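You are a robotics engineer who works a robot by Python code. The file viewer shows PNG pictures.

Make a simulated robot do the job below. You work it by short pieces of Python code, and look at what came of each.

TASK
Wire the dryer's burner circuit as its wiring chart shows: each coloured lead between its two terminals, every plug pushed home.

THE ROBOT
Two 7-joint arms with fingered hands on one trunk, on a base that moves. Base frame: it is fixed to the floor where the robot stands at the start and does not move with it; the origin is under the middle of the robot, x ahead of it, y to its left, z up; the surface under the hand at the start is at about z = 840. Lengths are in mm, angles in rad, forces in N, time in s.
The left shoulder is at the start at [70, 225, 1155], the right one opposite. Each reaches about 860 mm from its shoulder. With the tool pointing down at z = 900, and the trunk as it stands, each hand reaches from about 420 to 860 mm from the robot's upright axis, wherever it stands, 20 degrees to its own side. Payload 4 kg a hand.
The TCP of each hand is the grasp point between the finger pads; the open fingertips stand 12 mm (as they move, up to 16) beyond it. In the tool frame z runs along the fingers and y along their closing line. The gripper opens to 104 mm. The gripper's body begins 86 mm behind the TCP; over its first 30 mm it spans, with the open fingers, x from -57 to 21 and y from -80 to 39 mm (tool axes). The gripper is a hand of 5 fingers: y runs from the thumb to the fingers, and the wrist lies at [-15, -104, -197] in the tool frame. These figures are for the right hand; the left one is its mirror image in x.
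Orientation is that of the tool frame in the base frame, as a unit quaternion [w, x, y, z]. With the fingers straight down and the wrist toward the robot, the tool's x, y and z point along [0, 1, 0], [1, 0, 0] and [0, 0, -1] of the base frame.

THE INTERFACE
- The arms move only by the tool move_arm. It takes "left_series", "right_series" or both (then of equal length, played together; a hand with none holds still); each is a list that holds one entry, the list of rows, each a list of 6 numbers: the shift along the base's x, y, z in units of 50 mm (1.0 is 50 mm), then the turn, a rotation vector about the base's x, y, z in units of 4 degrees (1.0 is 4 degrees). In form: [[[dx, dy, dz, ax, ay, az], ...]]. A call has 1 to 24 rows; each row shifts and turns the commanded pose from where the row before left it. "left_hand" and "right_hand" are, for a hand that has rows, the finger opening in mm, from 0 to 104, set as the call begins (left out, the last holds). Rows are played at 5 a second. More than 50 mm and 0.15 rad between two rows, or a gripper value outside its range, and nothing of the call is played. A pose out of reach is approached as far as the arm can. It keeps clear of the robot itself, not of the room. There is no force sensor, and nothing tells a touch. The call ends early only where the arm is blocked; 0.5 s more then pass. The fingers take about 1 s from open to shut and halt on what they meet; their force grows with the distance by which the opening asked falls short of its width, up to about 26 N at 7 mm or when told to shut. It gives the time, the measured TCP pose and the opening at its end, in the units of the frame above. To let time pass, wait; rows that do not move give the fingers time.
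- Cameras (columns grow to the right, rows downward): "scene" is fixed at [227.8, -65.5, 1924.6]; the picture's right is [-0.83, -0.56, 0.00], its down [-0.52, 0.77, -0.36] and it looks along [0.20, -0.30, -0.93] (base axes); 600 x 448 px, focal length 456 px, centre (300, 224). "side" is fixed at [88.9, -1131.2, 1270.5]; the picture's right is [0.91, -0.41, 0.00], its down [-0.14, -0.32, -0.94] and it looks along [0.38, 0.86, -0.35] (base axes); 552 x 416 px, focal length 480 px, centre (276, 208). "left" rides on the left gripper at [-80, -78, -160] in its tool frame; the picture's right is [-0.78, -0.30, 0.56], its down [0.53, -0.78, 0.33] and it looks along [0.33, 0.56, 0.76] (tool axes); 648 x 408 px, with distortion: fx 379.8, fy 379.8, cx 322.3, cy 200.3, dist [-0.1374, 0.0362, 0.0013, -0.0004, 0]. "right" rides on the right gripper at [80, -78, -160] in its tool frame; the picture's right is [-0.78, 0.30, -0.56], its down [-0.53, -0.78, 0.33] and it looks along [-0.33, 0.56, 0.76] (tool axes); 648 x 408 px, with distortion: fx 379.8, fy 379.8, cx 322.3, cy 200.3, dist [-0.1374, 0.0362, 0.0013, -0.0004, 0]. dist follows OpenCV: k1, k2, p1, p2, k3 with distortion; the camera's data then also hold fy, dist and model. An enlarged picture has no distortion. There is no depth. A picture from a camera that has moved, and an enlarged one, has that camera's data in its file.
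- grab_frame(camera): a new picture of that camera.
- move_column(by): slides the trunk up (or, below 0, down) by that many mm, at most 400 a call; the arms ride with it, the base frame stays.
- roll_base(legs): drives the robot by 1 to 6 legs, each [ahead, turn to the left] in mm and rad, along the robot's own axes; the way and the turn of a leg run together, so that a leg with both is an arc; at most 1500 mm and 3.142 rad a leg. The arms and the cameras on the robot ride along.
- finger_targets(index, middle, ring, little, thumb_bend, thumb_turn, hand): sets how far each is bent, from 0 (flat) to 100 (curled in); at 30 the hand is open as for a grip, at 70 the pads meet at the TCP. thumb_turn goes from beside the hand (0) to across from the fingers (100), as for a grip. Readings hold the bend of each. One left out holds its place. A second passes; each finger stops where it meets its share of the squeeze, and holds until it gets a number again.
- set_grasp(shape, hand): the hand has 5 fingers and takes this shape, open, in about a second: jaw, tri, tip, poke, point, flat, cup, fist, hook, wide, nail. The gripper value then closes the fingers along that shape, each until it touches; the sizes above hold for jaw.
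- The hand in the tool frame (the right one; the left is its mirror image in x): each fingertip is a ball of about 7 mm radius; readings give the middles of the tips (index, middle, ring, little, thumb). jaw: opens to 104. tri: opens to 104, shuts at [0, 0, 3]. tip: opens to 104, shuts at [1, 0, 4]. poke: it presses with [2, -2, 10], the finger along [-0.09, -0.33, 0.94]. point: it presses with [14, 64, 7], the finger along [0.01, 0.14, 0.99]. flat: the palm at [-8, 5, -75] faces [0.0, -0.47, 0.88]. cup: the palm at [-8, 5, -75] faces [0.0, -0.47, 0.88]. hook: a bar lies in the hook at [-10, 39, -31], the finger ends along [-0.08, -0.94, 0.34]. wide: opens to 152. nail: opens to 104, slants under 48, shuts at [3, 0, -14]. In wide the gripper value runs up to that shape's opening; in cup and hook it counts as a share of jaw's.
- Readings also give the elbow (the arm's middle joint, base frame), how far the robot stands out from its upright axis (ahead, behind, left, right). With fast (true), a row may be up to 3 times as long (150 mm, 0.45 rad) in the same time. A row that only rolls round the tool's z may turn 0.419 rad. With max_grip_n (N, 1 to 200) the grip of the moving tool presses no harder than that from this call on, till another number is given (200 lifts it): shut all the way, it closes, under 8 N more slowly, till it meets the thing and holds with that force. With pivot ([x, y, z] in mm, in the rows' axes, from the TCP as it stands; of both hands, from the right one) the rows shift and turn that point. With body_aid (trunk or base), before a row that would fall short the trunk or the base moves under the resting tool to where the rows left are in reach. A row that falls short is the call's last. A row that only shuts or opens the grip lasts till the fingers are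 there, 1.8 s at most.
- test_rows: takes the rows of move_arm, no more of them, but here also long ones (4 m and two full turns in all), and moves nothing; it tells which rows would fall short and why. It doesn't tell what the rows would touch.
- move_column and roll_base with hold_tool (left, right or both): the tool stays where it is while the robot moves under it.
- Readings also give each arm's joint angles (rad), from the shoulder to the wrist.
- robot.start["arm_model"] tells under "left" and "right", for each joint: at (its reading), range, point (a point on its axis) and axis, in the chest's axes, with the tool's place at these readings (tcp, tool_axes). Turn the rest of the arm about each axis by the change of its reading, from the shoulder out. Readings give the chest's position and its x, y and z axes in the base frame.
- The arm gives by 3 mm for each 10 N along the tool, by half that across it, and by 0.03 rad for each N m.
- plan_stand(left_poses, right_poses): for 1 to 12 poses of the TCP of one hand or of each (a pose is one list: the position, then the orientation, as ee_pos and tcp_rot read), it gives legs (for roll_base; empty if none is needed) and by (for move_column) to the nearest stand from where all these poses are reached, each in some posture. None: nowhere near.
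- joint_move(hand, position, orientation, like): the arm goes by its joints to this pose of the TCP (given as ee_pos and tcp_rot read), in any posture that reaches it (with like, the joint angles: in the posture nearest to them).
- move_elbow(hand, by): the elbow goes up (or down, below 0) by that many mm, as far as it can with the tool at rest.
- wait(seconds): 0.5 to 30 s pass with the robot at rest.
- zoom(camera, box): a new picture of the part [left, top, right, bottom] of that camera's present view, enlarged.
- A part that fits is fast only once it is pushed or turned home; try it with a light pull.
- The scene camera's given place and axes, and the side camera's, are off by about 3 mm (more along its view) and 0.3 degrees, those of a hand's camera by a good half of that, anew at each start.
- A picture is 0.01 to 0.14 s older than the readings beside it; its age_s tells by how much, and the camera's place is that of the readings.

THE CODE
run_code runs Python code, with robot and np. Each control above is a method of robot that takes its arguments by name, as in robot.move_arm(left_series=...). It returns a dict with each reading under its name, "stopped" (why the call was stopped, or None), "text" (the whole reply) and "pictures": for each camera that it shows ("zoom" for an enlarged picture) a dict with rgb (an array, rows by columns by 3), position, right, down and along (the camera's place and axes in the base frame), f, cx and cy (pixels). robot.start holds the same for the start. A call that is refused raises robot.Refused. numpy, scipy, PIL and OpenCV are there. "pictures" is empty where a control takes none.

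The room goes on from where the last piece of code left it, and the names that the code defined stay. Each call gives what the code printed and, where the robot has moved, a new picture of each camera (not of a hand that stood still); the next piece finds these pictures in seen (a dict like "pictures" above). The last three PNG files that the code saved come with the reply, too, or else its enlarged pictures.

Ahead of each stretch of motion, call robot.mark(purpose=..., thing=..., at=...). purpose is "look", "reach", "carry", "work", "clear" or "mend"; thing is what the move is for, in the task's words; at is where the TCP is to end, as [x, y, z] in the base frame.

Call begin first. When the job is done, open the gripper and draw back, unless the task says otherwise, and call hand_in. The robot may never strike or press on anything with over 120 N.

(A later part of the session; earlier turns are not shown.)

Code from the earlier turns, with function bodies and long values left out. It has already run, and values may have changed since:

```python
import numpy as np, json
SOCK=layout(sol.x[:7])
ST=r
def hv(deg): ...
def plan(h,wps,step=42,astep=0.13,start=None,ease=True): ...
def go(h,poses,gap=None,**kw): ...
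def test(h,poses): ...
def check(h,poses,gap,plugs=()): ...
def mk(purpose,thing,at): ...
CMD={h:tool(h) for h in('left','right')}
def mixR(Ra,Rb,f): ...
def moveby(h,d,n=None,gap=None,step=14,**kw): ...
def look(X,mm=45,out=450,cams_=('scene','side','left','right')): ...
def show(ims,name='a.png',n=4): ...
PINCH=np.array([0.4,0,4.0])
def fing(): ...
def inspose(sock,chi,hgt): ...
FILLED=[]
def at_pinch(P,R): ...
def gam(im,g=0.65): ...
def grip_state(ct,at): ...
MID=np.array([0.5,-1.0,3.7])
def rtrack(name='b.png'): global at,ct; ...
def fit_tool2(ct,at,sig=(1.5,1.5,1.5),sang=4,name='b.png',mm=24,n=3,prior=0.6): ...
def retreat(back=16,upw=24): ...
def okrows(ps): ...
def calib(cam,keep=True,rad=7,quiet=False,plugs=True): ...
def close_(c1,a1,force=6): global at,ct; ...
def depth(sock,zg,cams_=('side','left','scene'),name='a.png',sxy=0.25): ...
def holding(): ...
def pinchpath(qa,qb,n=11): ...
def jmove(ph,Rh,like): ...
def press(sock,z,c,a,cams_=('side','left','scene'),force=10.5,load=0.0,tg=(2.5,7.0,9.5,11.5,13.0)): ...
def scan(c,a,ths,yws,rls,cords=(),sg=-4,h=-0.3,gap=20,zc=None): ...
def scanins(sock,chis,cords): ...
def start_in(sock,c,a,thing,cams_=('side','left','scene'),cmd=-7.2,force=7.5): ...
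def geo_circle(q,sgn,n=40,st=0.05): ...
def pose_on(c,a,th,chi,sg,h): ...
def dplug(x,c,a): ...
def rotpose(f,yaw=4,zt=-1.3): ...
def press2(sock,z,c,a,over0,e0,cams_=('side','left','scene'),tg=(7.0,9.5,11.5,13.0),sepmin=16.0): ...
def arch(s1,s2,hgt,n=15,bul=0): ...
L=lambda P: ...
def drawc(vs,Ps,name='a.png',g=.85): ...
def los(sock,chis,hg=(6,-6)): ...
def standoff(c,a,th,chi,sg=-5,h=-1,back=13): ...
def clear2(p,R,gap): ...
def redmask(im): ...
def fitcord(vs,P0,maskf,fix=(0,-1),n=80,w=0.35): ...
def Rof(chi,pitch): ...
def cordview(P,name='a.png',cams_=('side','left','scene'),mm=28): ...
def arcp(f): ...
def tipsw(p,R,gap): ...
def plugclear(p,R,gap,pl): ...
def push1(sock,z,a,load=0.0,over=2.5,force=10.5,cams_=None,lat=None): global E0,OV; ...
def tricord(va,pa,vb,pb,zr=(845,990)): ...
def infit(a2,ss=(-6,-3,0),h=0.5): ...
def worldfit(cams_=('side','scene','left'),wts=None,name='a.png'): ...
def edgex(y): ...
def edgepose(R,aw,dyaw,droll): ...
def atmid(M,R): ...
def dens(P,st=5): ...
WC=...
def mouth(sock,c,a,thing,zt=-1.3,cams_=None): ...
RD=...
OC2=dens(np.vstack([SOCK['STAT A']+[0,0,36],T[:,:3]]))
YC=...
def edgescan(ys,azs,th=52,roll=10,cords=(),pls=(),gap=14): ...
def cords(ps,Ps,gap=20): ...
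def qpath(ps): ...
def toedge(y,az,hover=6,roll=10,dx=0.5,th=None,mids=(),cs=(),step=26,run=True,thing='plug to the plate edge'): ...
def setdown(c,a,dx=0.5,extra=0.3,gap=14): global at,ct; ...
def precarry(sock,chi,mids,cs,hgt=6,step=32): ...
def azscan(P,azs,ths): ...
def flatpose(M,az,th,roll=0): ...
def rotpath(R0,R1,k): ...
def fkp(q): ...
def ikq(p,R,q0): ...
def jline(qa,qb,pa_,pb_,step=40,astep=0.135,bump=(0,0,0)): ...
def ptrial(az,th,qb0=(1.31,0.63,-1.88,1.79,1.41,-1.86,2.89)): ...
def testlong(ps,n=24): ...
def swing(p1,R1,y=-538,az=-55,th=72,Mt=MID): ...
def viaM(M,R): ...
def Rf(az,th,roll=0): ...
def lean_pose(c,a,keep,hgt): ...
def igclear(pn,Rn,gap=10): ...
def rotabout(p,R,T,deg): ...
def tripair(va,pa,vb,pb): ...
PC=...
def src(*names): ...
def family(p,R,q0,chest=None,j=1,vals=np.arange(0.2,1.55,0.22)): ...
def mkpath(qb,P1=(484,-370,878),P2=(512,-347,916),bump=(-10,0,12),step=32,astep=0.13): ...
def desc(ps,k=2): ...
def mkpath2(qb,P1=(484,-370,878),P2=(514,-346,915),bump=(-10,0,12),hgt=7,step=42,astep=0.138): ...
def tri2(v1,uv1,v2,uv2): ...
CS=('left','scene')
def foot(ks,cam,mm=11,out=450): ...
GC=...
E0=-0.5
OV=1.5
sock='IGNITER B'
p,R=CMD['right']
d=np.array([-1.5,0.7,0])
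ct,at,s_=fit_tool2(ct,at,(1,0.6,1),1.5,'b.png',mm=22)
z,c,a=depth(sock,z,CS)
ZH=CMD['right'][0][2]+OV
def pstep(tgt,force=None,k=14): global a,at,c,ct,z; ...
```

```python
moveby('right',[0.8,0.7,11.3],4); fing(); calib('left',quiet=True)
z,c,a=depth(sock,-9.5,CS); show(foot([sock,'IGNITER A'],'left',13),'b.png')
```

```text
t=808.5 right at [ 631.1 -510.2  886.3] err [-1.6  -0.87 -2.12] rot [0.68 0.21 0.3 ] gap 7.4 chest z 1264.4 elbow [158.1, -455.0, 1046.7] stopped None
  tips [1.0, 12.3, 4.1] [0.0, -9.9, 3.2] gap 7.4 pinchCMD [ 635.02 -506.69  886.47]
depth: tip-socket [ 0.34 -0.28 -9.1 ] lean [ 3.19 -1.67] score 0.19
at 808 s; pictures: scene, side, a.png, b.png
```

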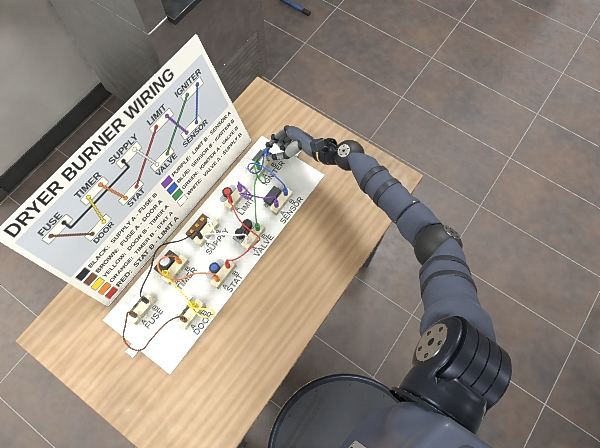

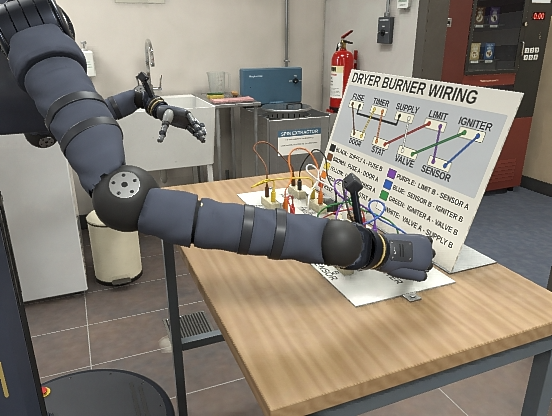

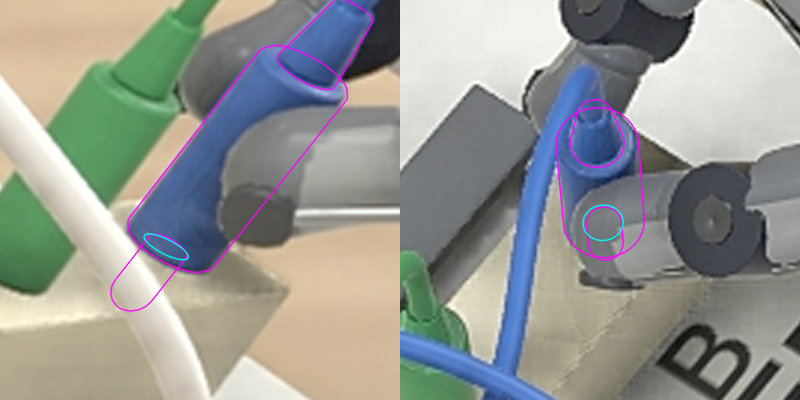

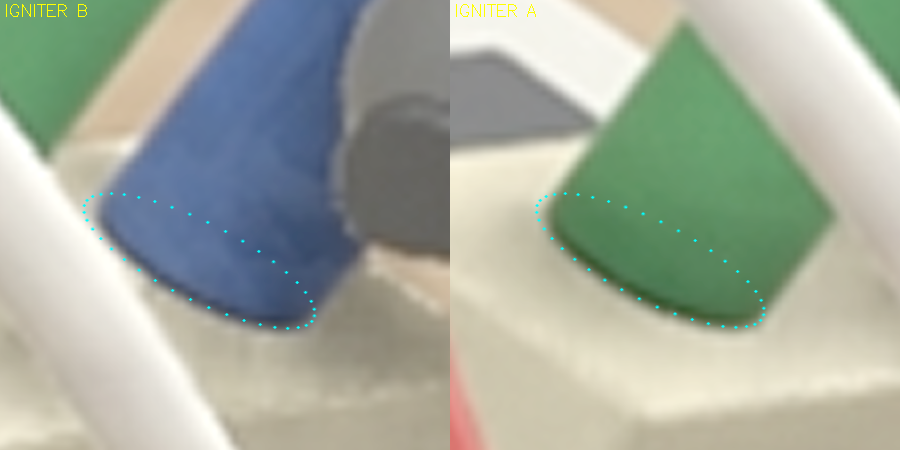

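```python
p,R=CMD['right']; go('right',[(p+[0.3,-0.2,-3.2],R),(p+[0.1,-0.4,-6.4],R),(p+[-0.2,-0.6,-9.4],R)]); calib('left',quiet=True)
z,c,a=depth(sock,-9.5,CS); f1=foot([sock],'left',13); show(f1+foot(['IGNITER A'],'left',13),'b.png')
```

```text
t=809.3 right at [ 631.9 -509.9  883.1] err [-0.6   0.03  4.08] rot [ 0.76 -0.28  0.09] gap 7.3 chest z 1263.4 elbow [161.1, -451.6, 1043.5] stopped None
depth: tip-socket [ 0.27 -0.26 -9.58] lean [ 3.19 -0.83] score 0.19
at 809 s; pictures: scene, side, a.png, b.png
```

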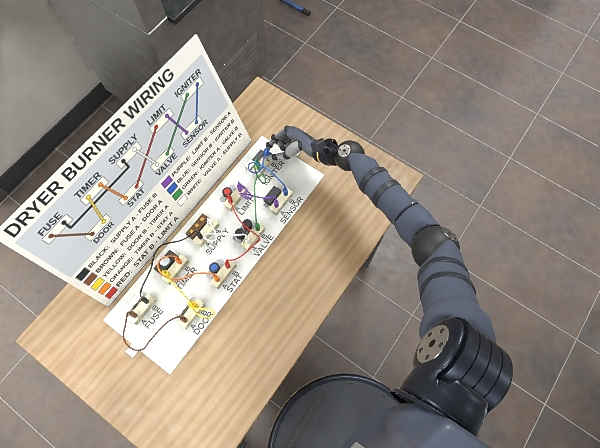

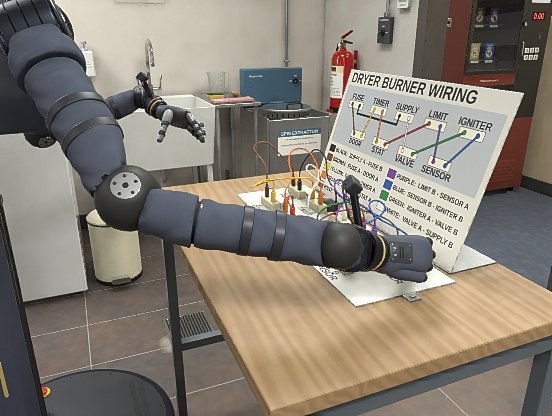

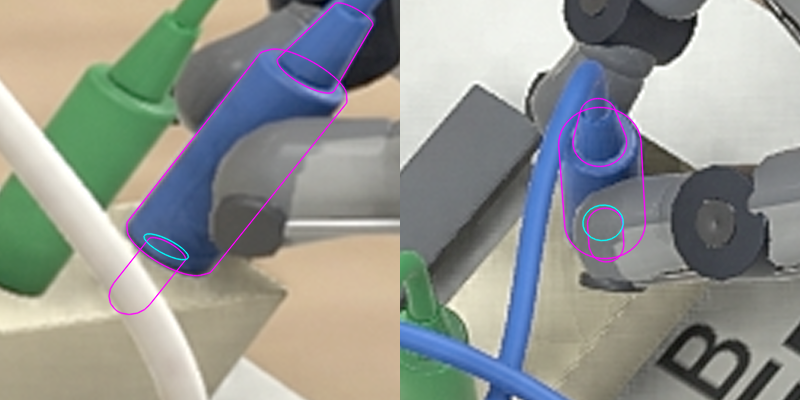

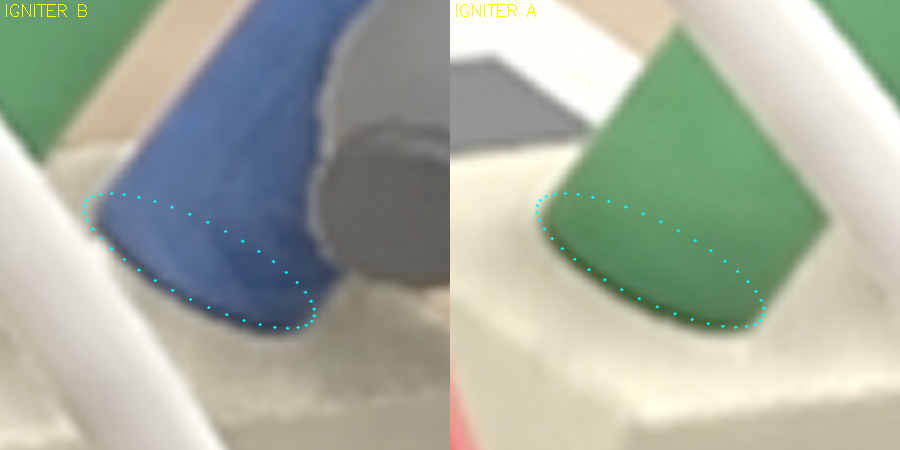

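```python
p,R=CMD['right']; go('right',[(p+[1.2,0,-0.4],R),(p+[1.3,0,-0.4],R),(p+[1.6,0.1,2.2],R),(p+[1.8,0.2,4.6],R)])
mk('clear','blue lead, second plug',retreat()[0]); moveby('right',[0,0,0],1,gap=21); fing(); calib('left',quiet=True)
z,c,a=depth(sock,-9.5,CS); show(foot([sock,'IGNITER A'],'left',13),'b.png')
vs=look([595,-480,920],110,640,('scene','left','right')); show([gam(v['rgb'],.8) for v in vs],'c.png')
```

```text
t=810.3 right at [ 632.7 -509.2  885. ] err [-1.6   0.53  1.38] rot [ 0.69 -0.02  0.22] gap 7.3 chest z 1264.0 elbow [164.6, -452.4, 1044.8] stopped None
t=811.8 right at [ 634.5 -509.5  882.3] err [ 0.2   0.23 -1.32] rot [0.64 0.07 0.23] gap 19.6 chest z 1265.9 elbow [164.9, -453.2, 1043.1] stopped None
  tips [-0.4, 17.4, 3.8] [-0.2, -18.2, 3.0] gap 19.6 pinchCMD [ 636.62 -507.09  881.67]
depth: tip-socket [-0.07 -0.14 -9.66] lean [ 0.29 -1.05] score 0.24
at 812 s; pictures: scene, right, side, a.png, b.png, c.png
```

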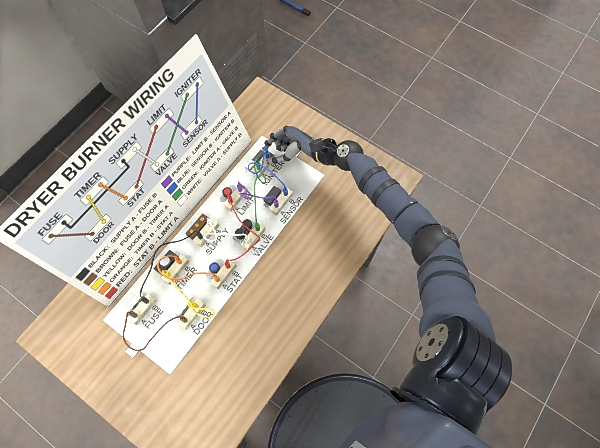

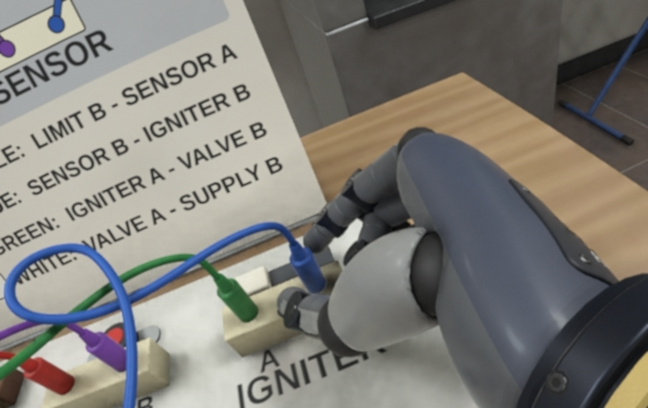

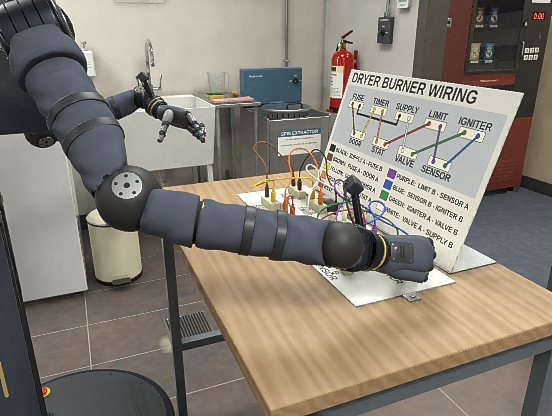

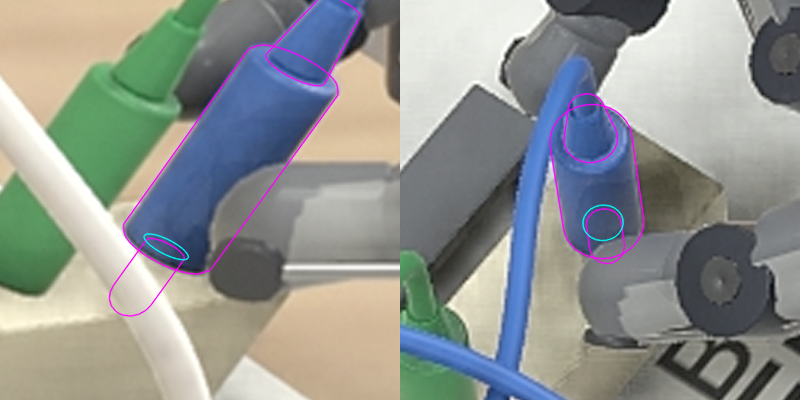

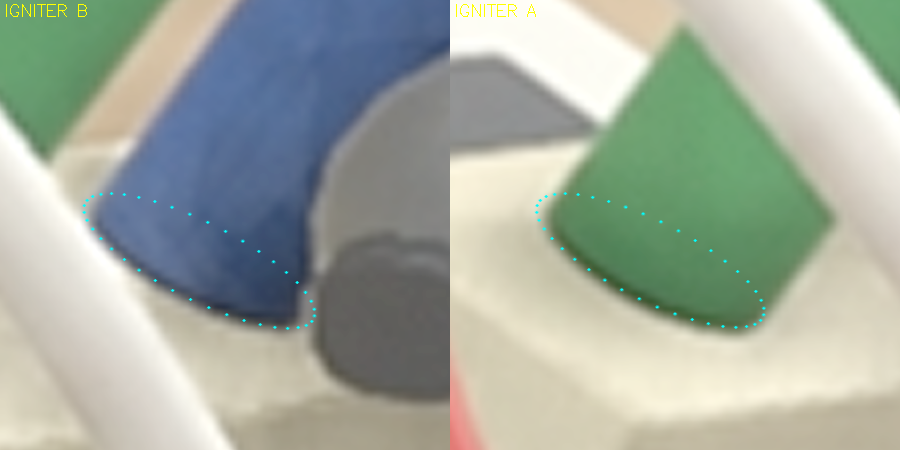

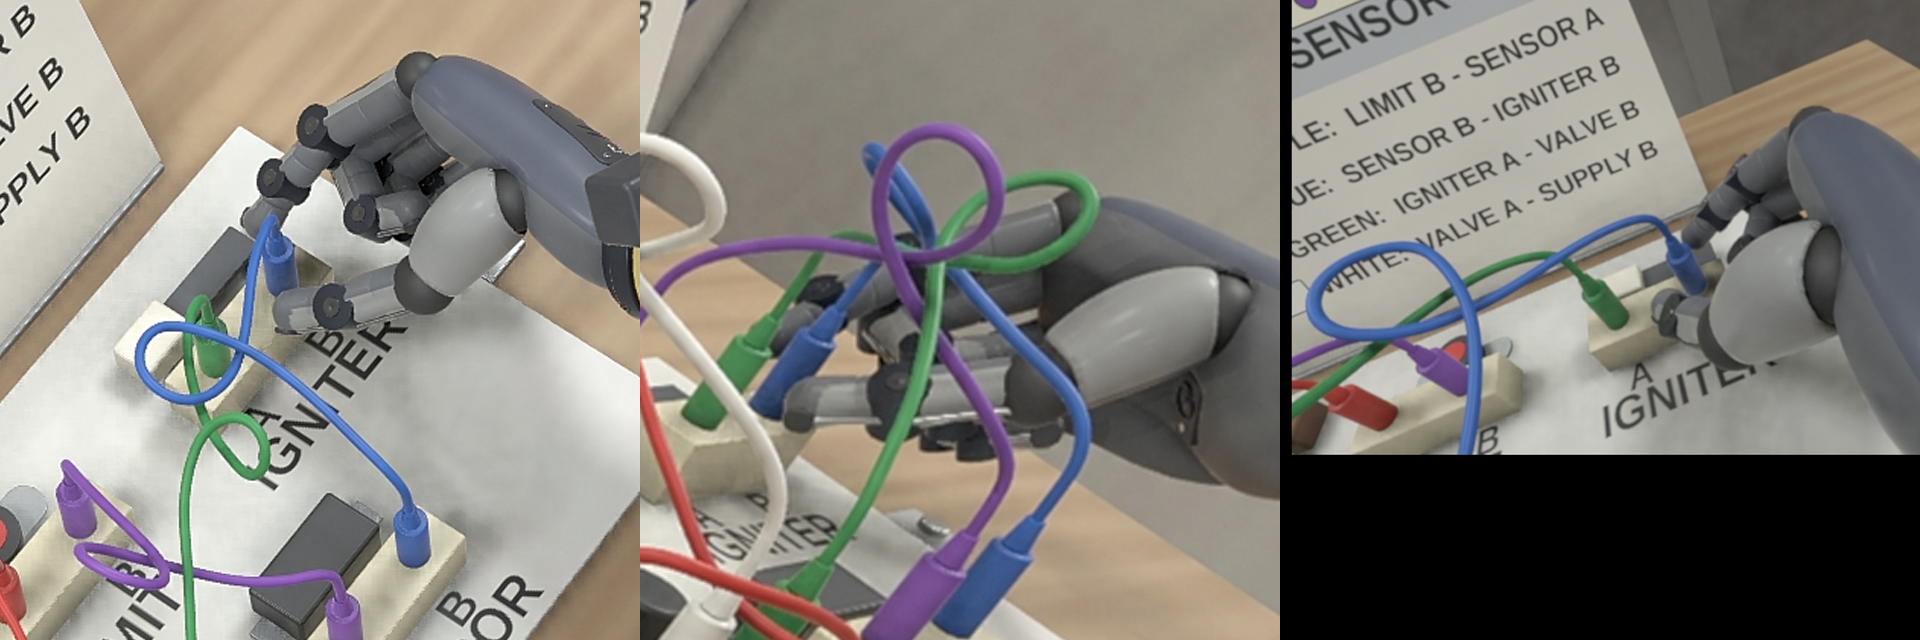

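```python
if sock not in FILLED: FILLED.append(sock)
SKIP=[]; p0,R0=CMD['right']; P0=p0+R0@PINCH
TH=40.; an=np.array([-np.sin(np.radians(40)),0,np.cos(np.radians(40))]); INH=(MID+an*5,an); _,Rf_=inspose(sock,10,0)
BC2=dens([SOCK['IGNITER B']+[0,0,35],(634,-503,915),(622,-475,932),(605,-440,945),(600,-425,965),(595,-445,975),(580,-455,950),(550,-450,925),SOCK['SENSOR B']+[0,0,35]])
wps=[at_pinch(P0+hv(232)*18+[0,0,8],R0)+(14,),at_pinch(P0+hv(240)*58+[0,0,42],R0)+(32,),at_pinch([520,-560,1010],mixR(R0,Rf_,0.45)),at_pinch([400,-450,1110],Rf_)]
ps=plan('right',wps,step=42,astep=0.12); print(check('right',ps,21,FILLED[:-1]),cords(ps,[BC2,GC,PC],21),cords(ps[5:],[BC2,GC,PC],100)); print(qpath(ps)[::3].round(2)); print(test('right',ps)[:300])
```

```text
(13, 0.02, {'table': (29.5, 13, 0), 'chart': (65.1, 1, 0), 'blocks': (22.4, 6, 0), 'plugs': (23.4, 3, 0), 'ik': (12, np.float64(9.7), np.float64(0.04))}) [(10.1, 0), (30.8, 0), (98.3, 0)] [(79.5, 0), (106.7, 0), (117.0, 0)]
[[ 0.31  0.77 -0.06  0.95  1.86 -0.54 -0.17]
 [ 0.2   0.87  0.07  1.05  1.81 -0.61 -0.05]
 [-0.5   1.11  0.46  1.73  0.9  -0.52  1.37]
 [-0.49  0.88  0.69  2.27  0.54 -1.23  1.67]
 [-0.42  1.    0.7   2.49  0.57 -1.68  1.91]]
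right hand would fall short: row 13 (row 13: joint 4 at its end (1 is at the shoulder); short by 11.0 mm and 0.017 rad; the last pose is in reach with the trunk moved by -100.0 mm; with body_aid the robot looks for a place from which the rows are in reach)
right fingertips at the last pose, as now b
at 812 s; pictures: scene, side
```

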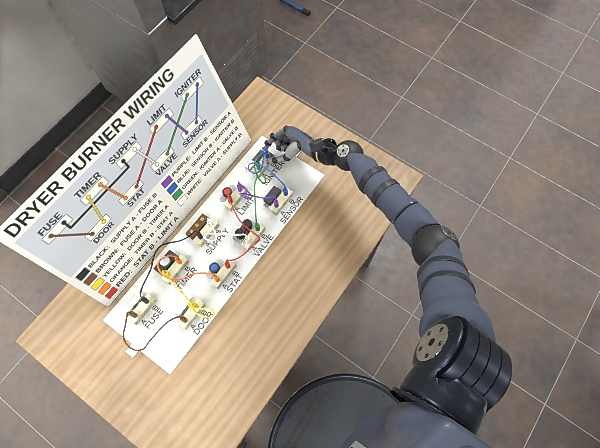

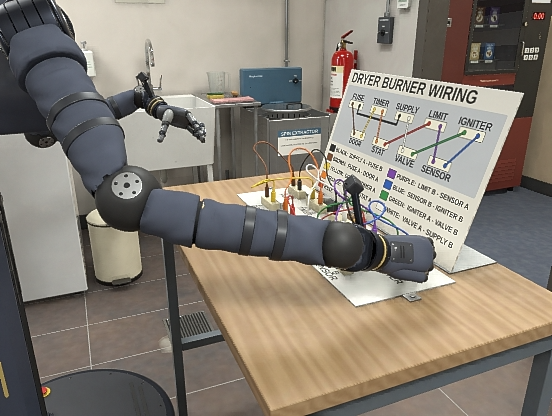

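```python
_,Rf_=inspose(sock,15,0)
wps=[at_pinch(P0+hv(232)*18+[0,0,8],R0)+(14,),at_pinch(P0+hv(240)*58+[0,0,42],R0)+(32,),at_pinch([545,-580,1010],mixR(R0,Rf_,0.45)),at_pinch([460,-560,1110],Rf_)]
ps=plan('right',wps,step=42,astep=0.12); print(check('right',ps,21,FILLED[:-1]),cords(ps,[BC2,GC,PC],21),cords(ps[4:],[BC2,GC,PC],104),check('right',ps[4:],104,FILLED)[2]); print(qpath(ps)[-1].round(2))
if okrows(ps):
    mk('clear','blue lead, second plug',ps[-1][0]); go('right',ps[:4]); PS=ps[4:]
    vs=look([610,-510,910],100,480,('scene','left','right')); show([gam(v['rgb'],.8) for v in vs],'c.png')
```

```text
(12, 0.41, {'table': (29.3, 13, 0), 'chart': (64.8, 1, 0), 'blocks': (22.1, 6, 0), 'plugs': (23.0, 3, 0)}) [(10.1, 0), (30.6, 0), (98.1, 0)] [(62.8, 0), (101.0, 0), (109.8, 0)] {'table': (96.7, 13, 0), 'chart': (122.0, 0, 0), 'blocks': (99.0, 0, 0), 'plugs': (78.4, 3, 0)}
[-0.45  1.05  0.79  2.1   0.68 -1.32  1.63]
t=813.1 right at [ 602.  -557.2  923.9] err [-3.7   1.96 -0.97] rot [0.64 0.07 0.23] gap 19.7 chest z 1262.6 elbow [139.6, -483.0, 1067.9] stopped None
at 813 s; pictures: scene, right, side, c.png
```

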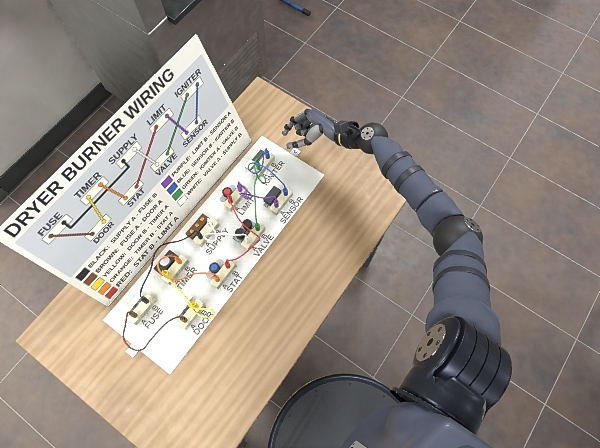

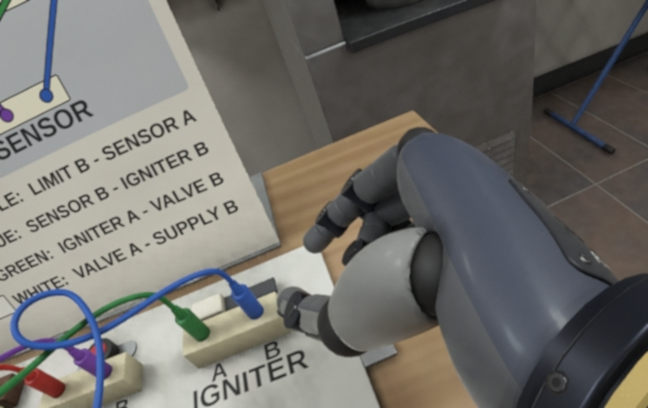

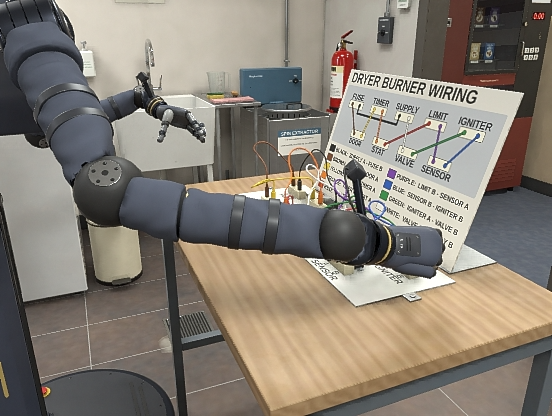

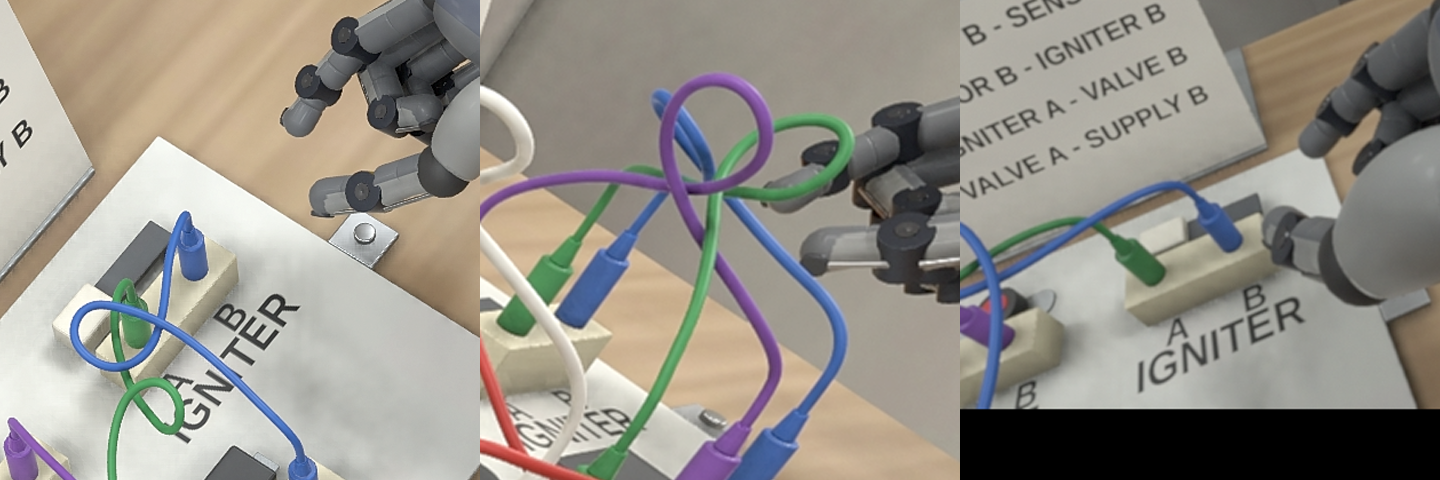

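```python
if okrows(PS): go('right',PS,gap=104)
ORDER=['FUSE A','FUSE B','DOOR A','DOOR B','TIMER A','TIMER B','STAT A','STAT B','SUPPLY A','SUPPLY B','VALVE A','VALVE B','LIMIT A','LIMIT B','SENSOR A','SENSOR B','IGNITER A','IGNITER B']
show(foot(ORDER,'side',13,320),'a.png',n=6)
calib('left'); show(foot(ORDER,'left',13,320),'b.png',n=6)
```

```text
t=815.5 right at [ 457.4 -559.8 1114.2] err [0.18 0.94 1.39] rot [ 0.14 -0.32  0.19] gap 98.8 chest z 1263.7 elbow [18.3, -510.0, 1110.8] stopped None
calib left [ 0.19 -0.07 -0.16  0.    0.01 -0.01] {'FUSE A*': 0.1, 'DOOR A*': 0.2, 'SUPPLY A*': 0.2, 'FUSE B*': 0.2, 'DOOR B*': 0.9, 'TIMER A*': 0.9, 'STAT A*': 0.6, 'TIMER B*': 0.4}
at 816 s; pictures: scene, right, side, a.png, b.png
```

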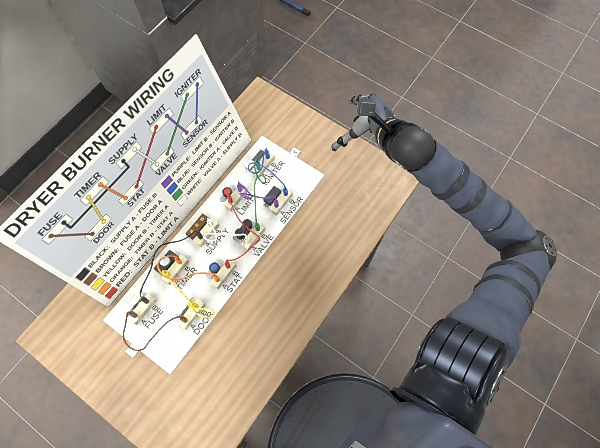

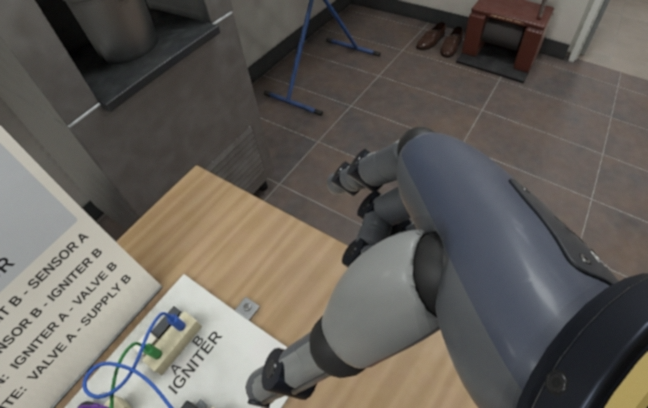

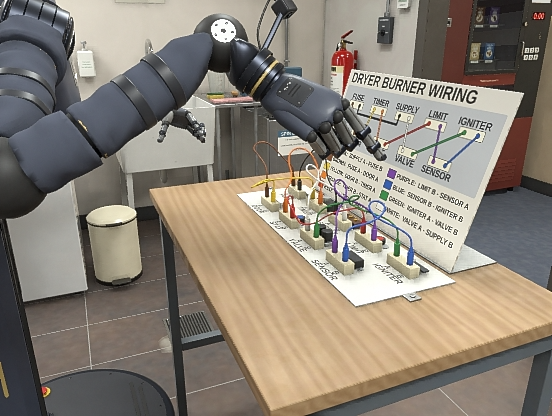

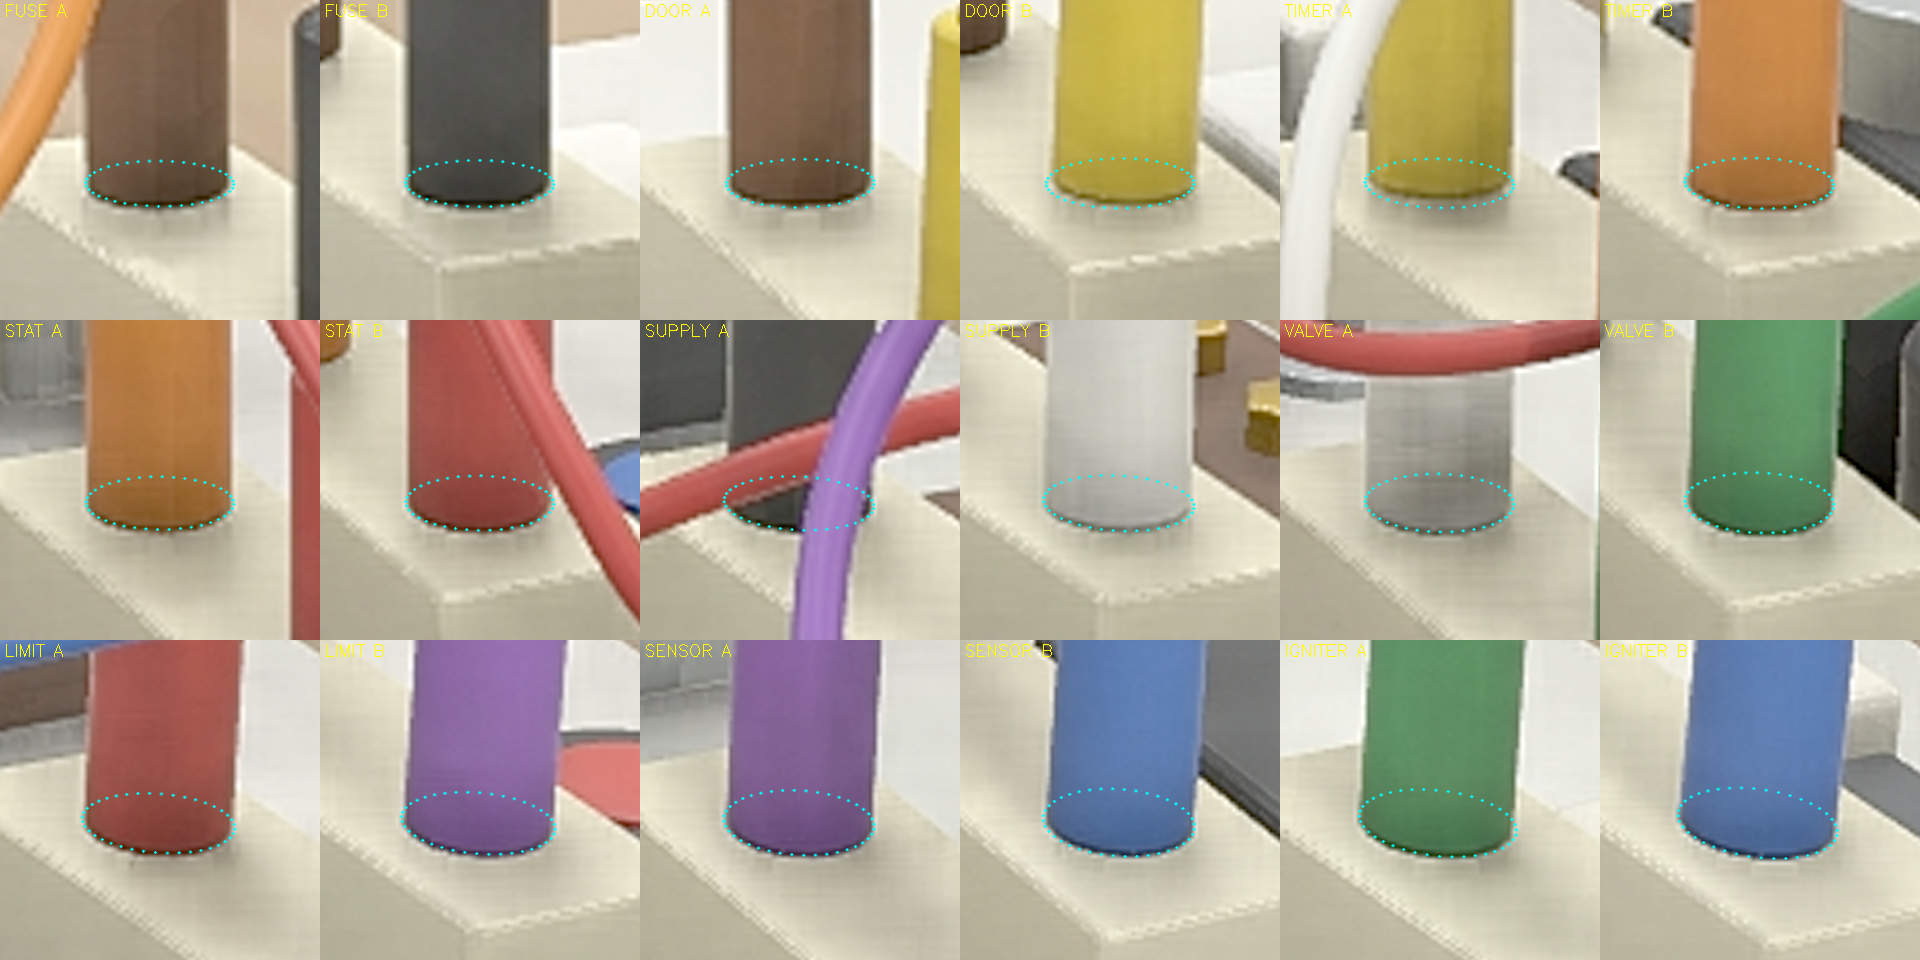

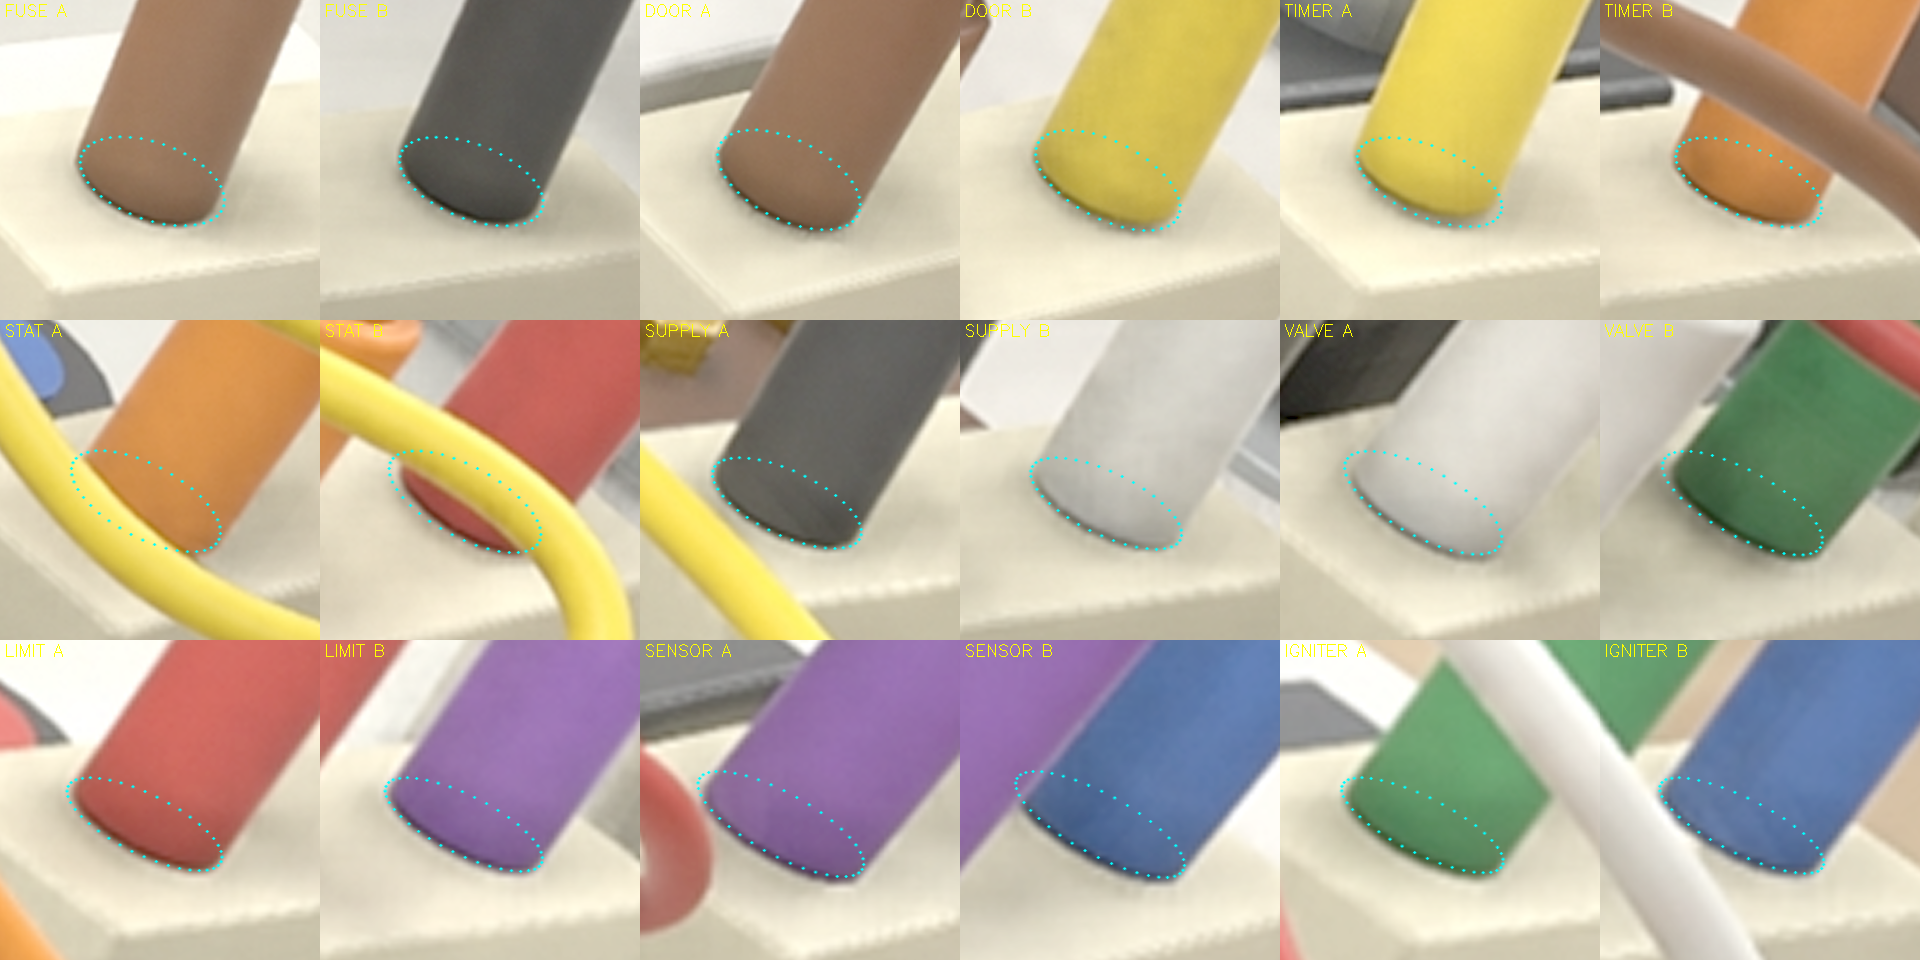

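```python
import io,contextlib
for k in ORDER:
    with contextlib.redirect_stdout(io.StringIO()): z_,c_,a_=depth(k,-9.4,('side','left','scene'),'c.png')
    print(k,SOCK[k][:2].round(1),round(z_,2),np.degrees(a_[:2]).round(1))
show(foot(['TIMER A','TIMER B','DOOR B','DOOR A'],'side',10,470)+foot(['TIMER A','FUSE B','DOOR B','DOOR A'],'left',10,470),'a.png')
vs=look([600,-50,910],130,640,('scene','left','side')); show([gam(v['rgb'],.8) for v in vs],'b.png')
```

```text
FUSE A [647.7   3.2] -9.84 [2.1 0.4]
FUSE B [646.7 -36.8] -9.8 [2.2 1.1]
DOOR A [544.4 -53.3] -9.71 [-0.1  0.6]
DOOR B [543.4 -93.3] -9.64 [-3.  0.]
TIMER A [ 644.9 -114.7] -9.27 [-0.4 -2.4]
TIMER B [ 643.9 -154.7] -9.89 [-0.6  0.1]
STAT A [ 541.6 -171.3] -9.91 [0.8 0.6]
STAT B [ 540.7 -211.3] -9.4 [1.7 2.7]
SUPPLY A [ 642.1 -232.6] -9.6 [0.8 0.4]
SUPPLY B [ 641.2 -272.6] -9.61 [ 1.4 -1. ]
VALVE A [ 538.8 -289.2] -9.97 [1.2 0.7]
VALVE B [ 537.9 -329.2] -9.51 [0.5 2.4]
LIMIT A [ 639.3 -350.5] -9.66 [1.6 1. ]
LIMIT B [ 638.4 -390.5] -9.74 [1.3 0.8]
SENSOR A [ 536.  -407.1] -9.91 [0.3 0.6]
SENSOR B [ 535.1 -447.1] -9.89 [-0.6 -0.3]
IGNITER A [ 636.5 -468.5] -9.68 [ 1.9 -1.1]
IGNITER B [ 635.6 -508.4] -9.55 [ 0.3 -1.3]
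at 816 s; pictures: c.png, a.png, b.png
```

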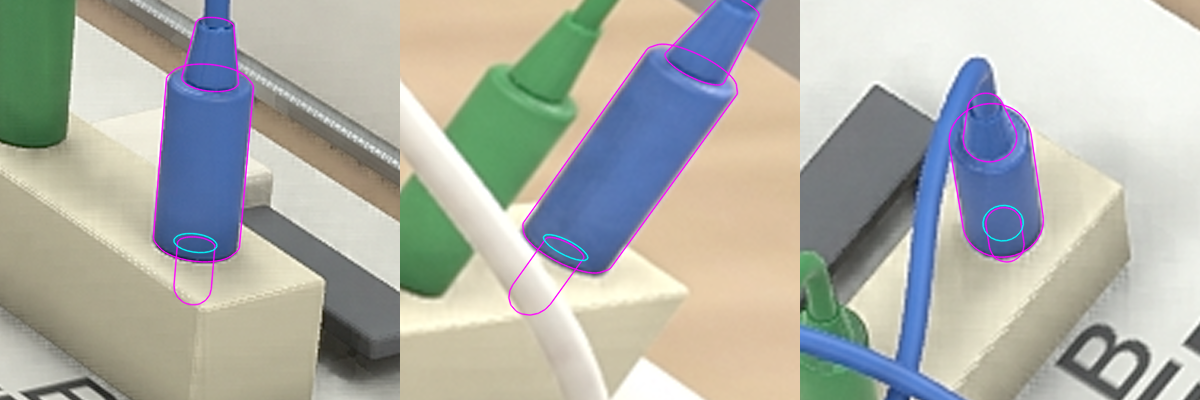

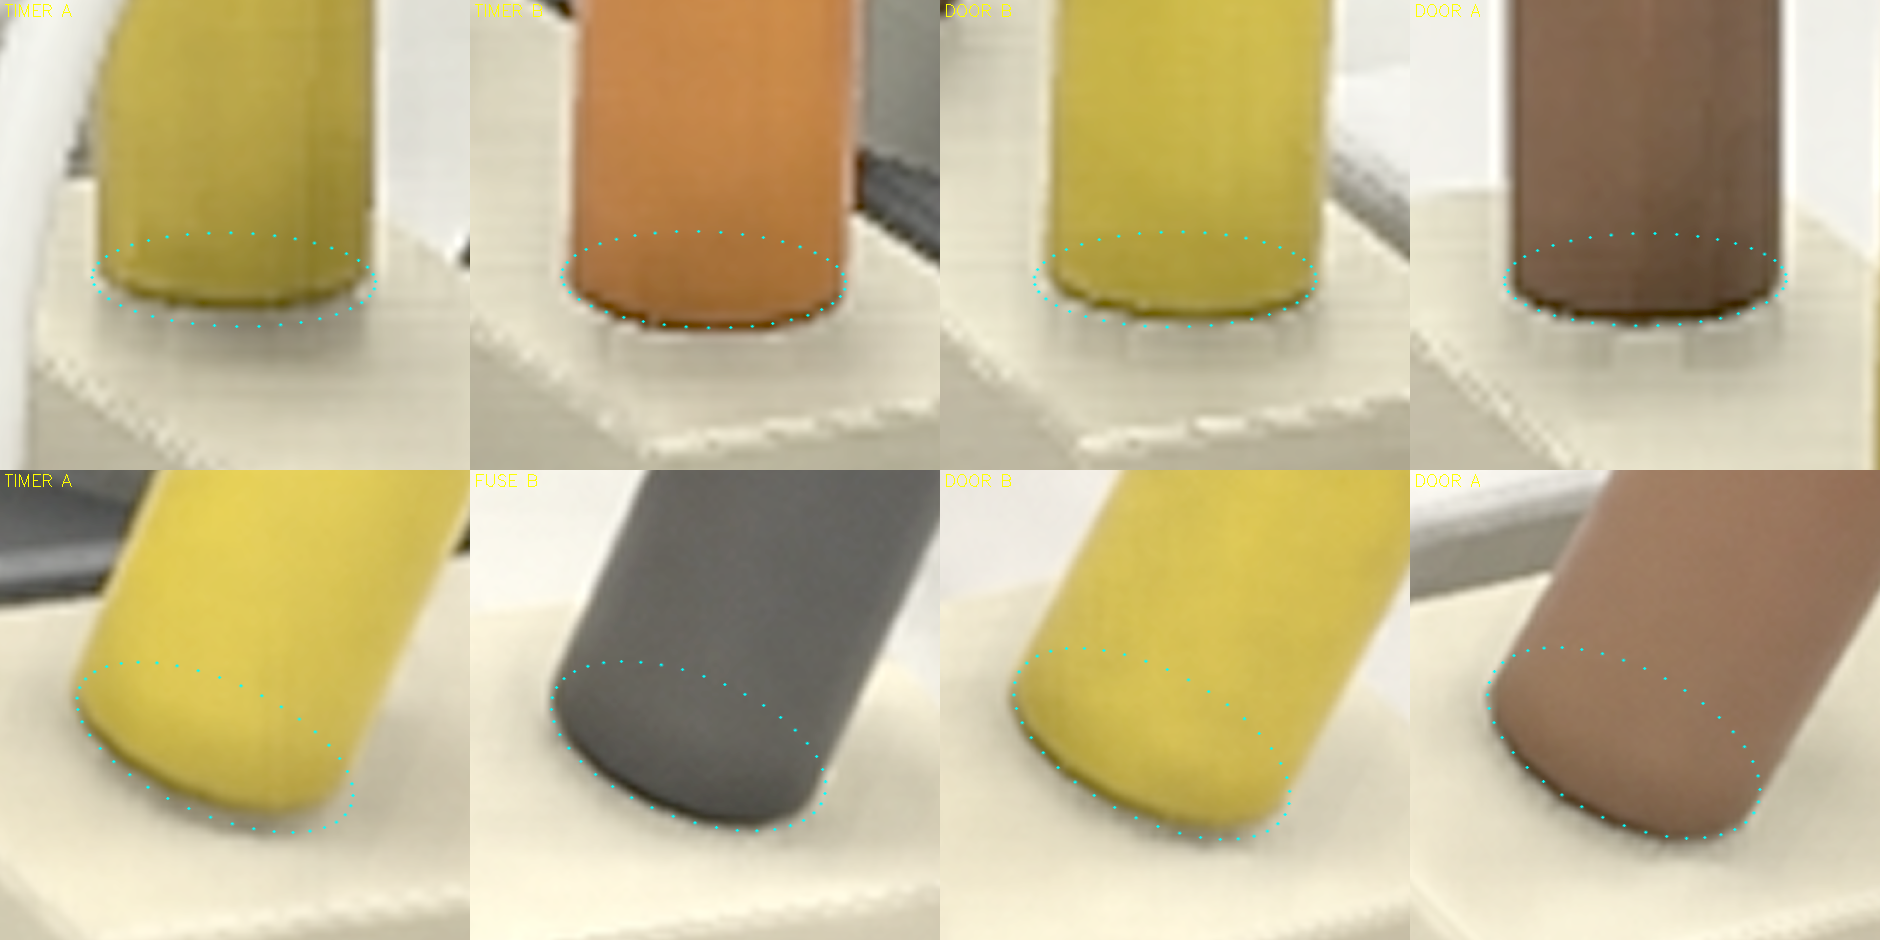

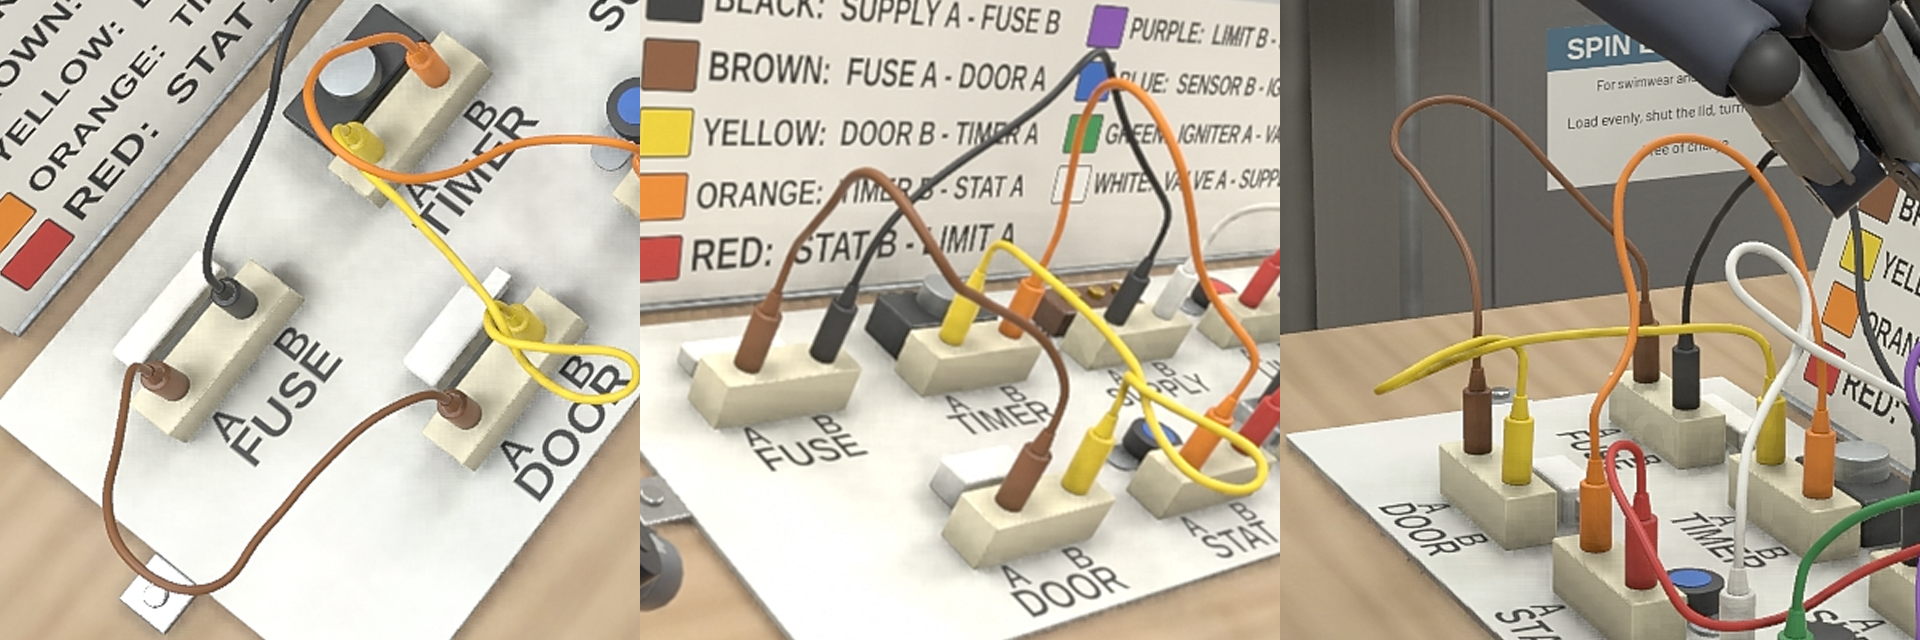

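```python
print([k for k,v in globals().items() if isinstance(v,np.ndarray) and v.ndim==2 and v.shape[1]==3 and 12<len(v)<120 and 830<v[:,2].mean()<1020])
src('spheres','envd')
drawc(vs,[YC,OC2,RD,WC],'a.png')
```

```text
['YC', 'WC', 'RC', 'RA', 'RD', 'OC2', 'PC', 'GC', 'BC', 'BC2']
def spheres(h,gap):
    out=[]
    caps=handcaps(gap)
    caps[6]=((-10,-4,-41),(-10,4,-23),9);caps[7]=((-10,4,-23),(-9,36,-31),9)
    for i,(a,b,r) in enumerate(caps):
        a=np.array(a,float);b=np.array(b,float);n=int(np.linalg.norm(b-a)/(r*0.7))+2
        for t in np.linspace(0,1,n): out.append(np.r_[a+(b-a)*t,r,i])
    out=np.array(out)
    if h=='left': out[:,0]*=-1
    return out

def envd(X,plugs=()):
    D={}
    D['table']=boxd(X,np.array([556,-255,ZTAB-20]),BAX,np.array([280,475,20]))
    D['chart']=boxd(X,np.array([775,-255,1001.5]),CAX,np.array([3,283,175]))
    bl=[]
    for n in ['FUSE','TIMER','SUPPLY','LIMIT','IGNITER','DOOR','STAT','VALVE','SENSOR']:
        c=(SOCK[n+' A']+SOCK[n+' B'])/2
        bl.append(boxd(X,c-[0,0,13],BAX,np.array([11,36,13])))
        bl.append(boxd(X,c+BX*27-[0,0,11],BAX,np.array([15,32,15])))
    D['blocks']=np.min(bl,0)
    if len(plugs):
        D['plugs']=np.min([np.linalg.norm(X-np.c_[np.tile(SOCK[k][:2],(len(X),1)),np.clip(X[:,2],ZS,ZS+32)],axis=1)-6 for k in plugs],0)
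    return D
at 816 s; pictures: a.png
```

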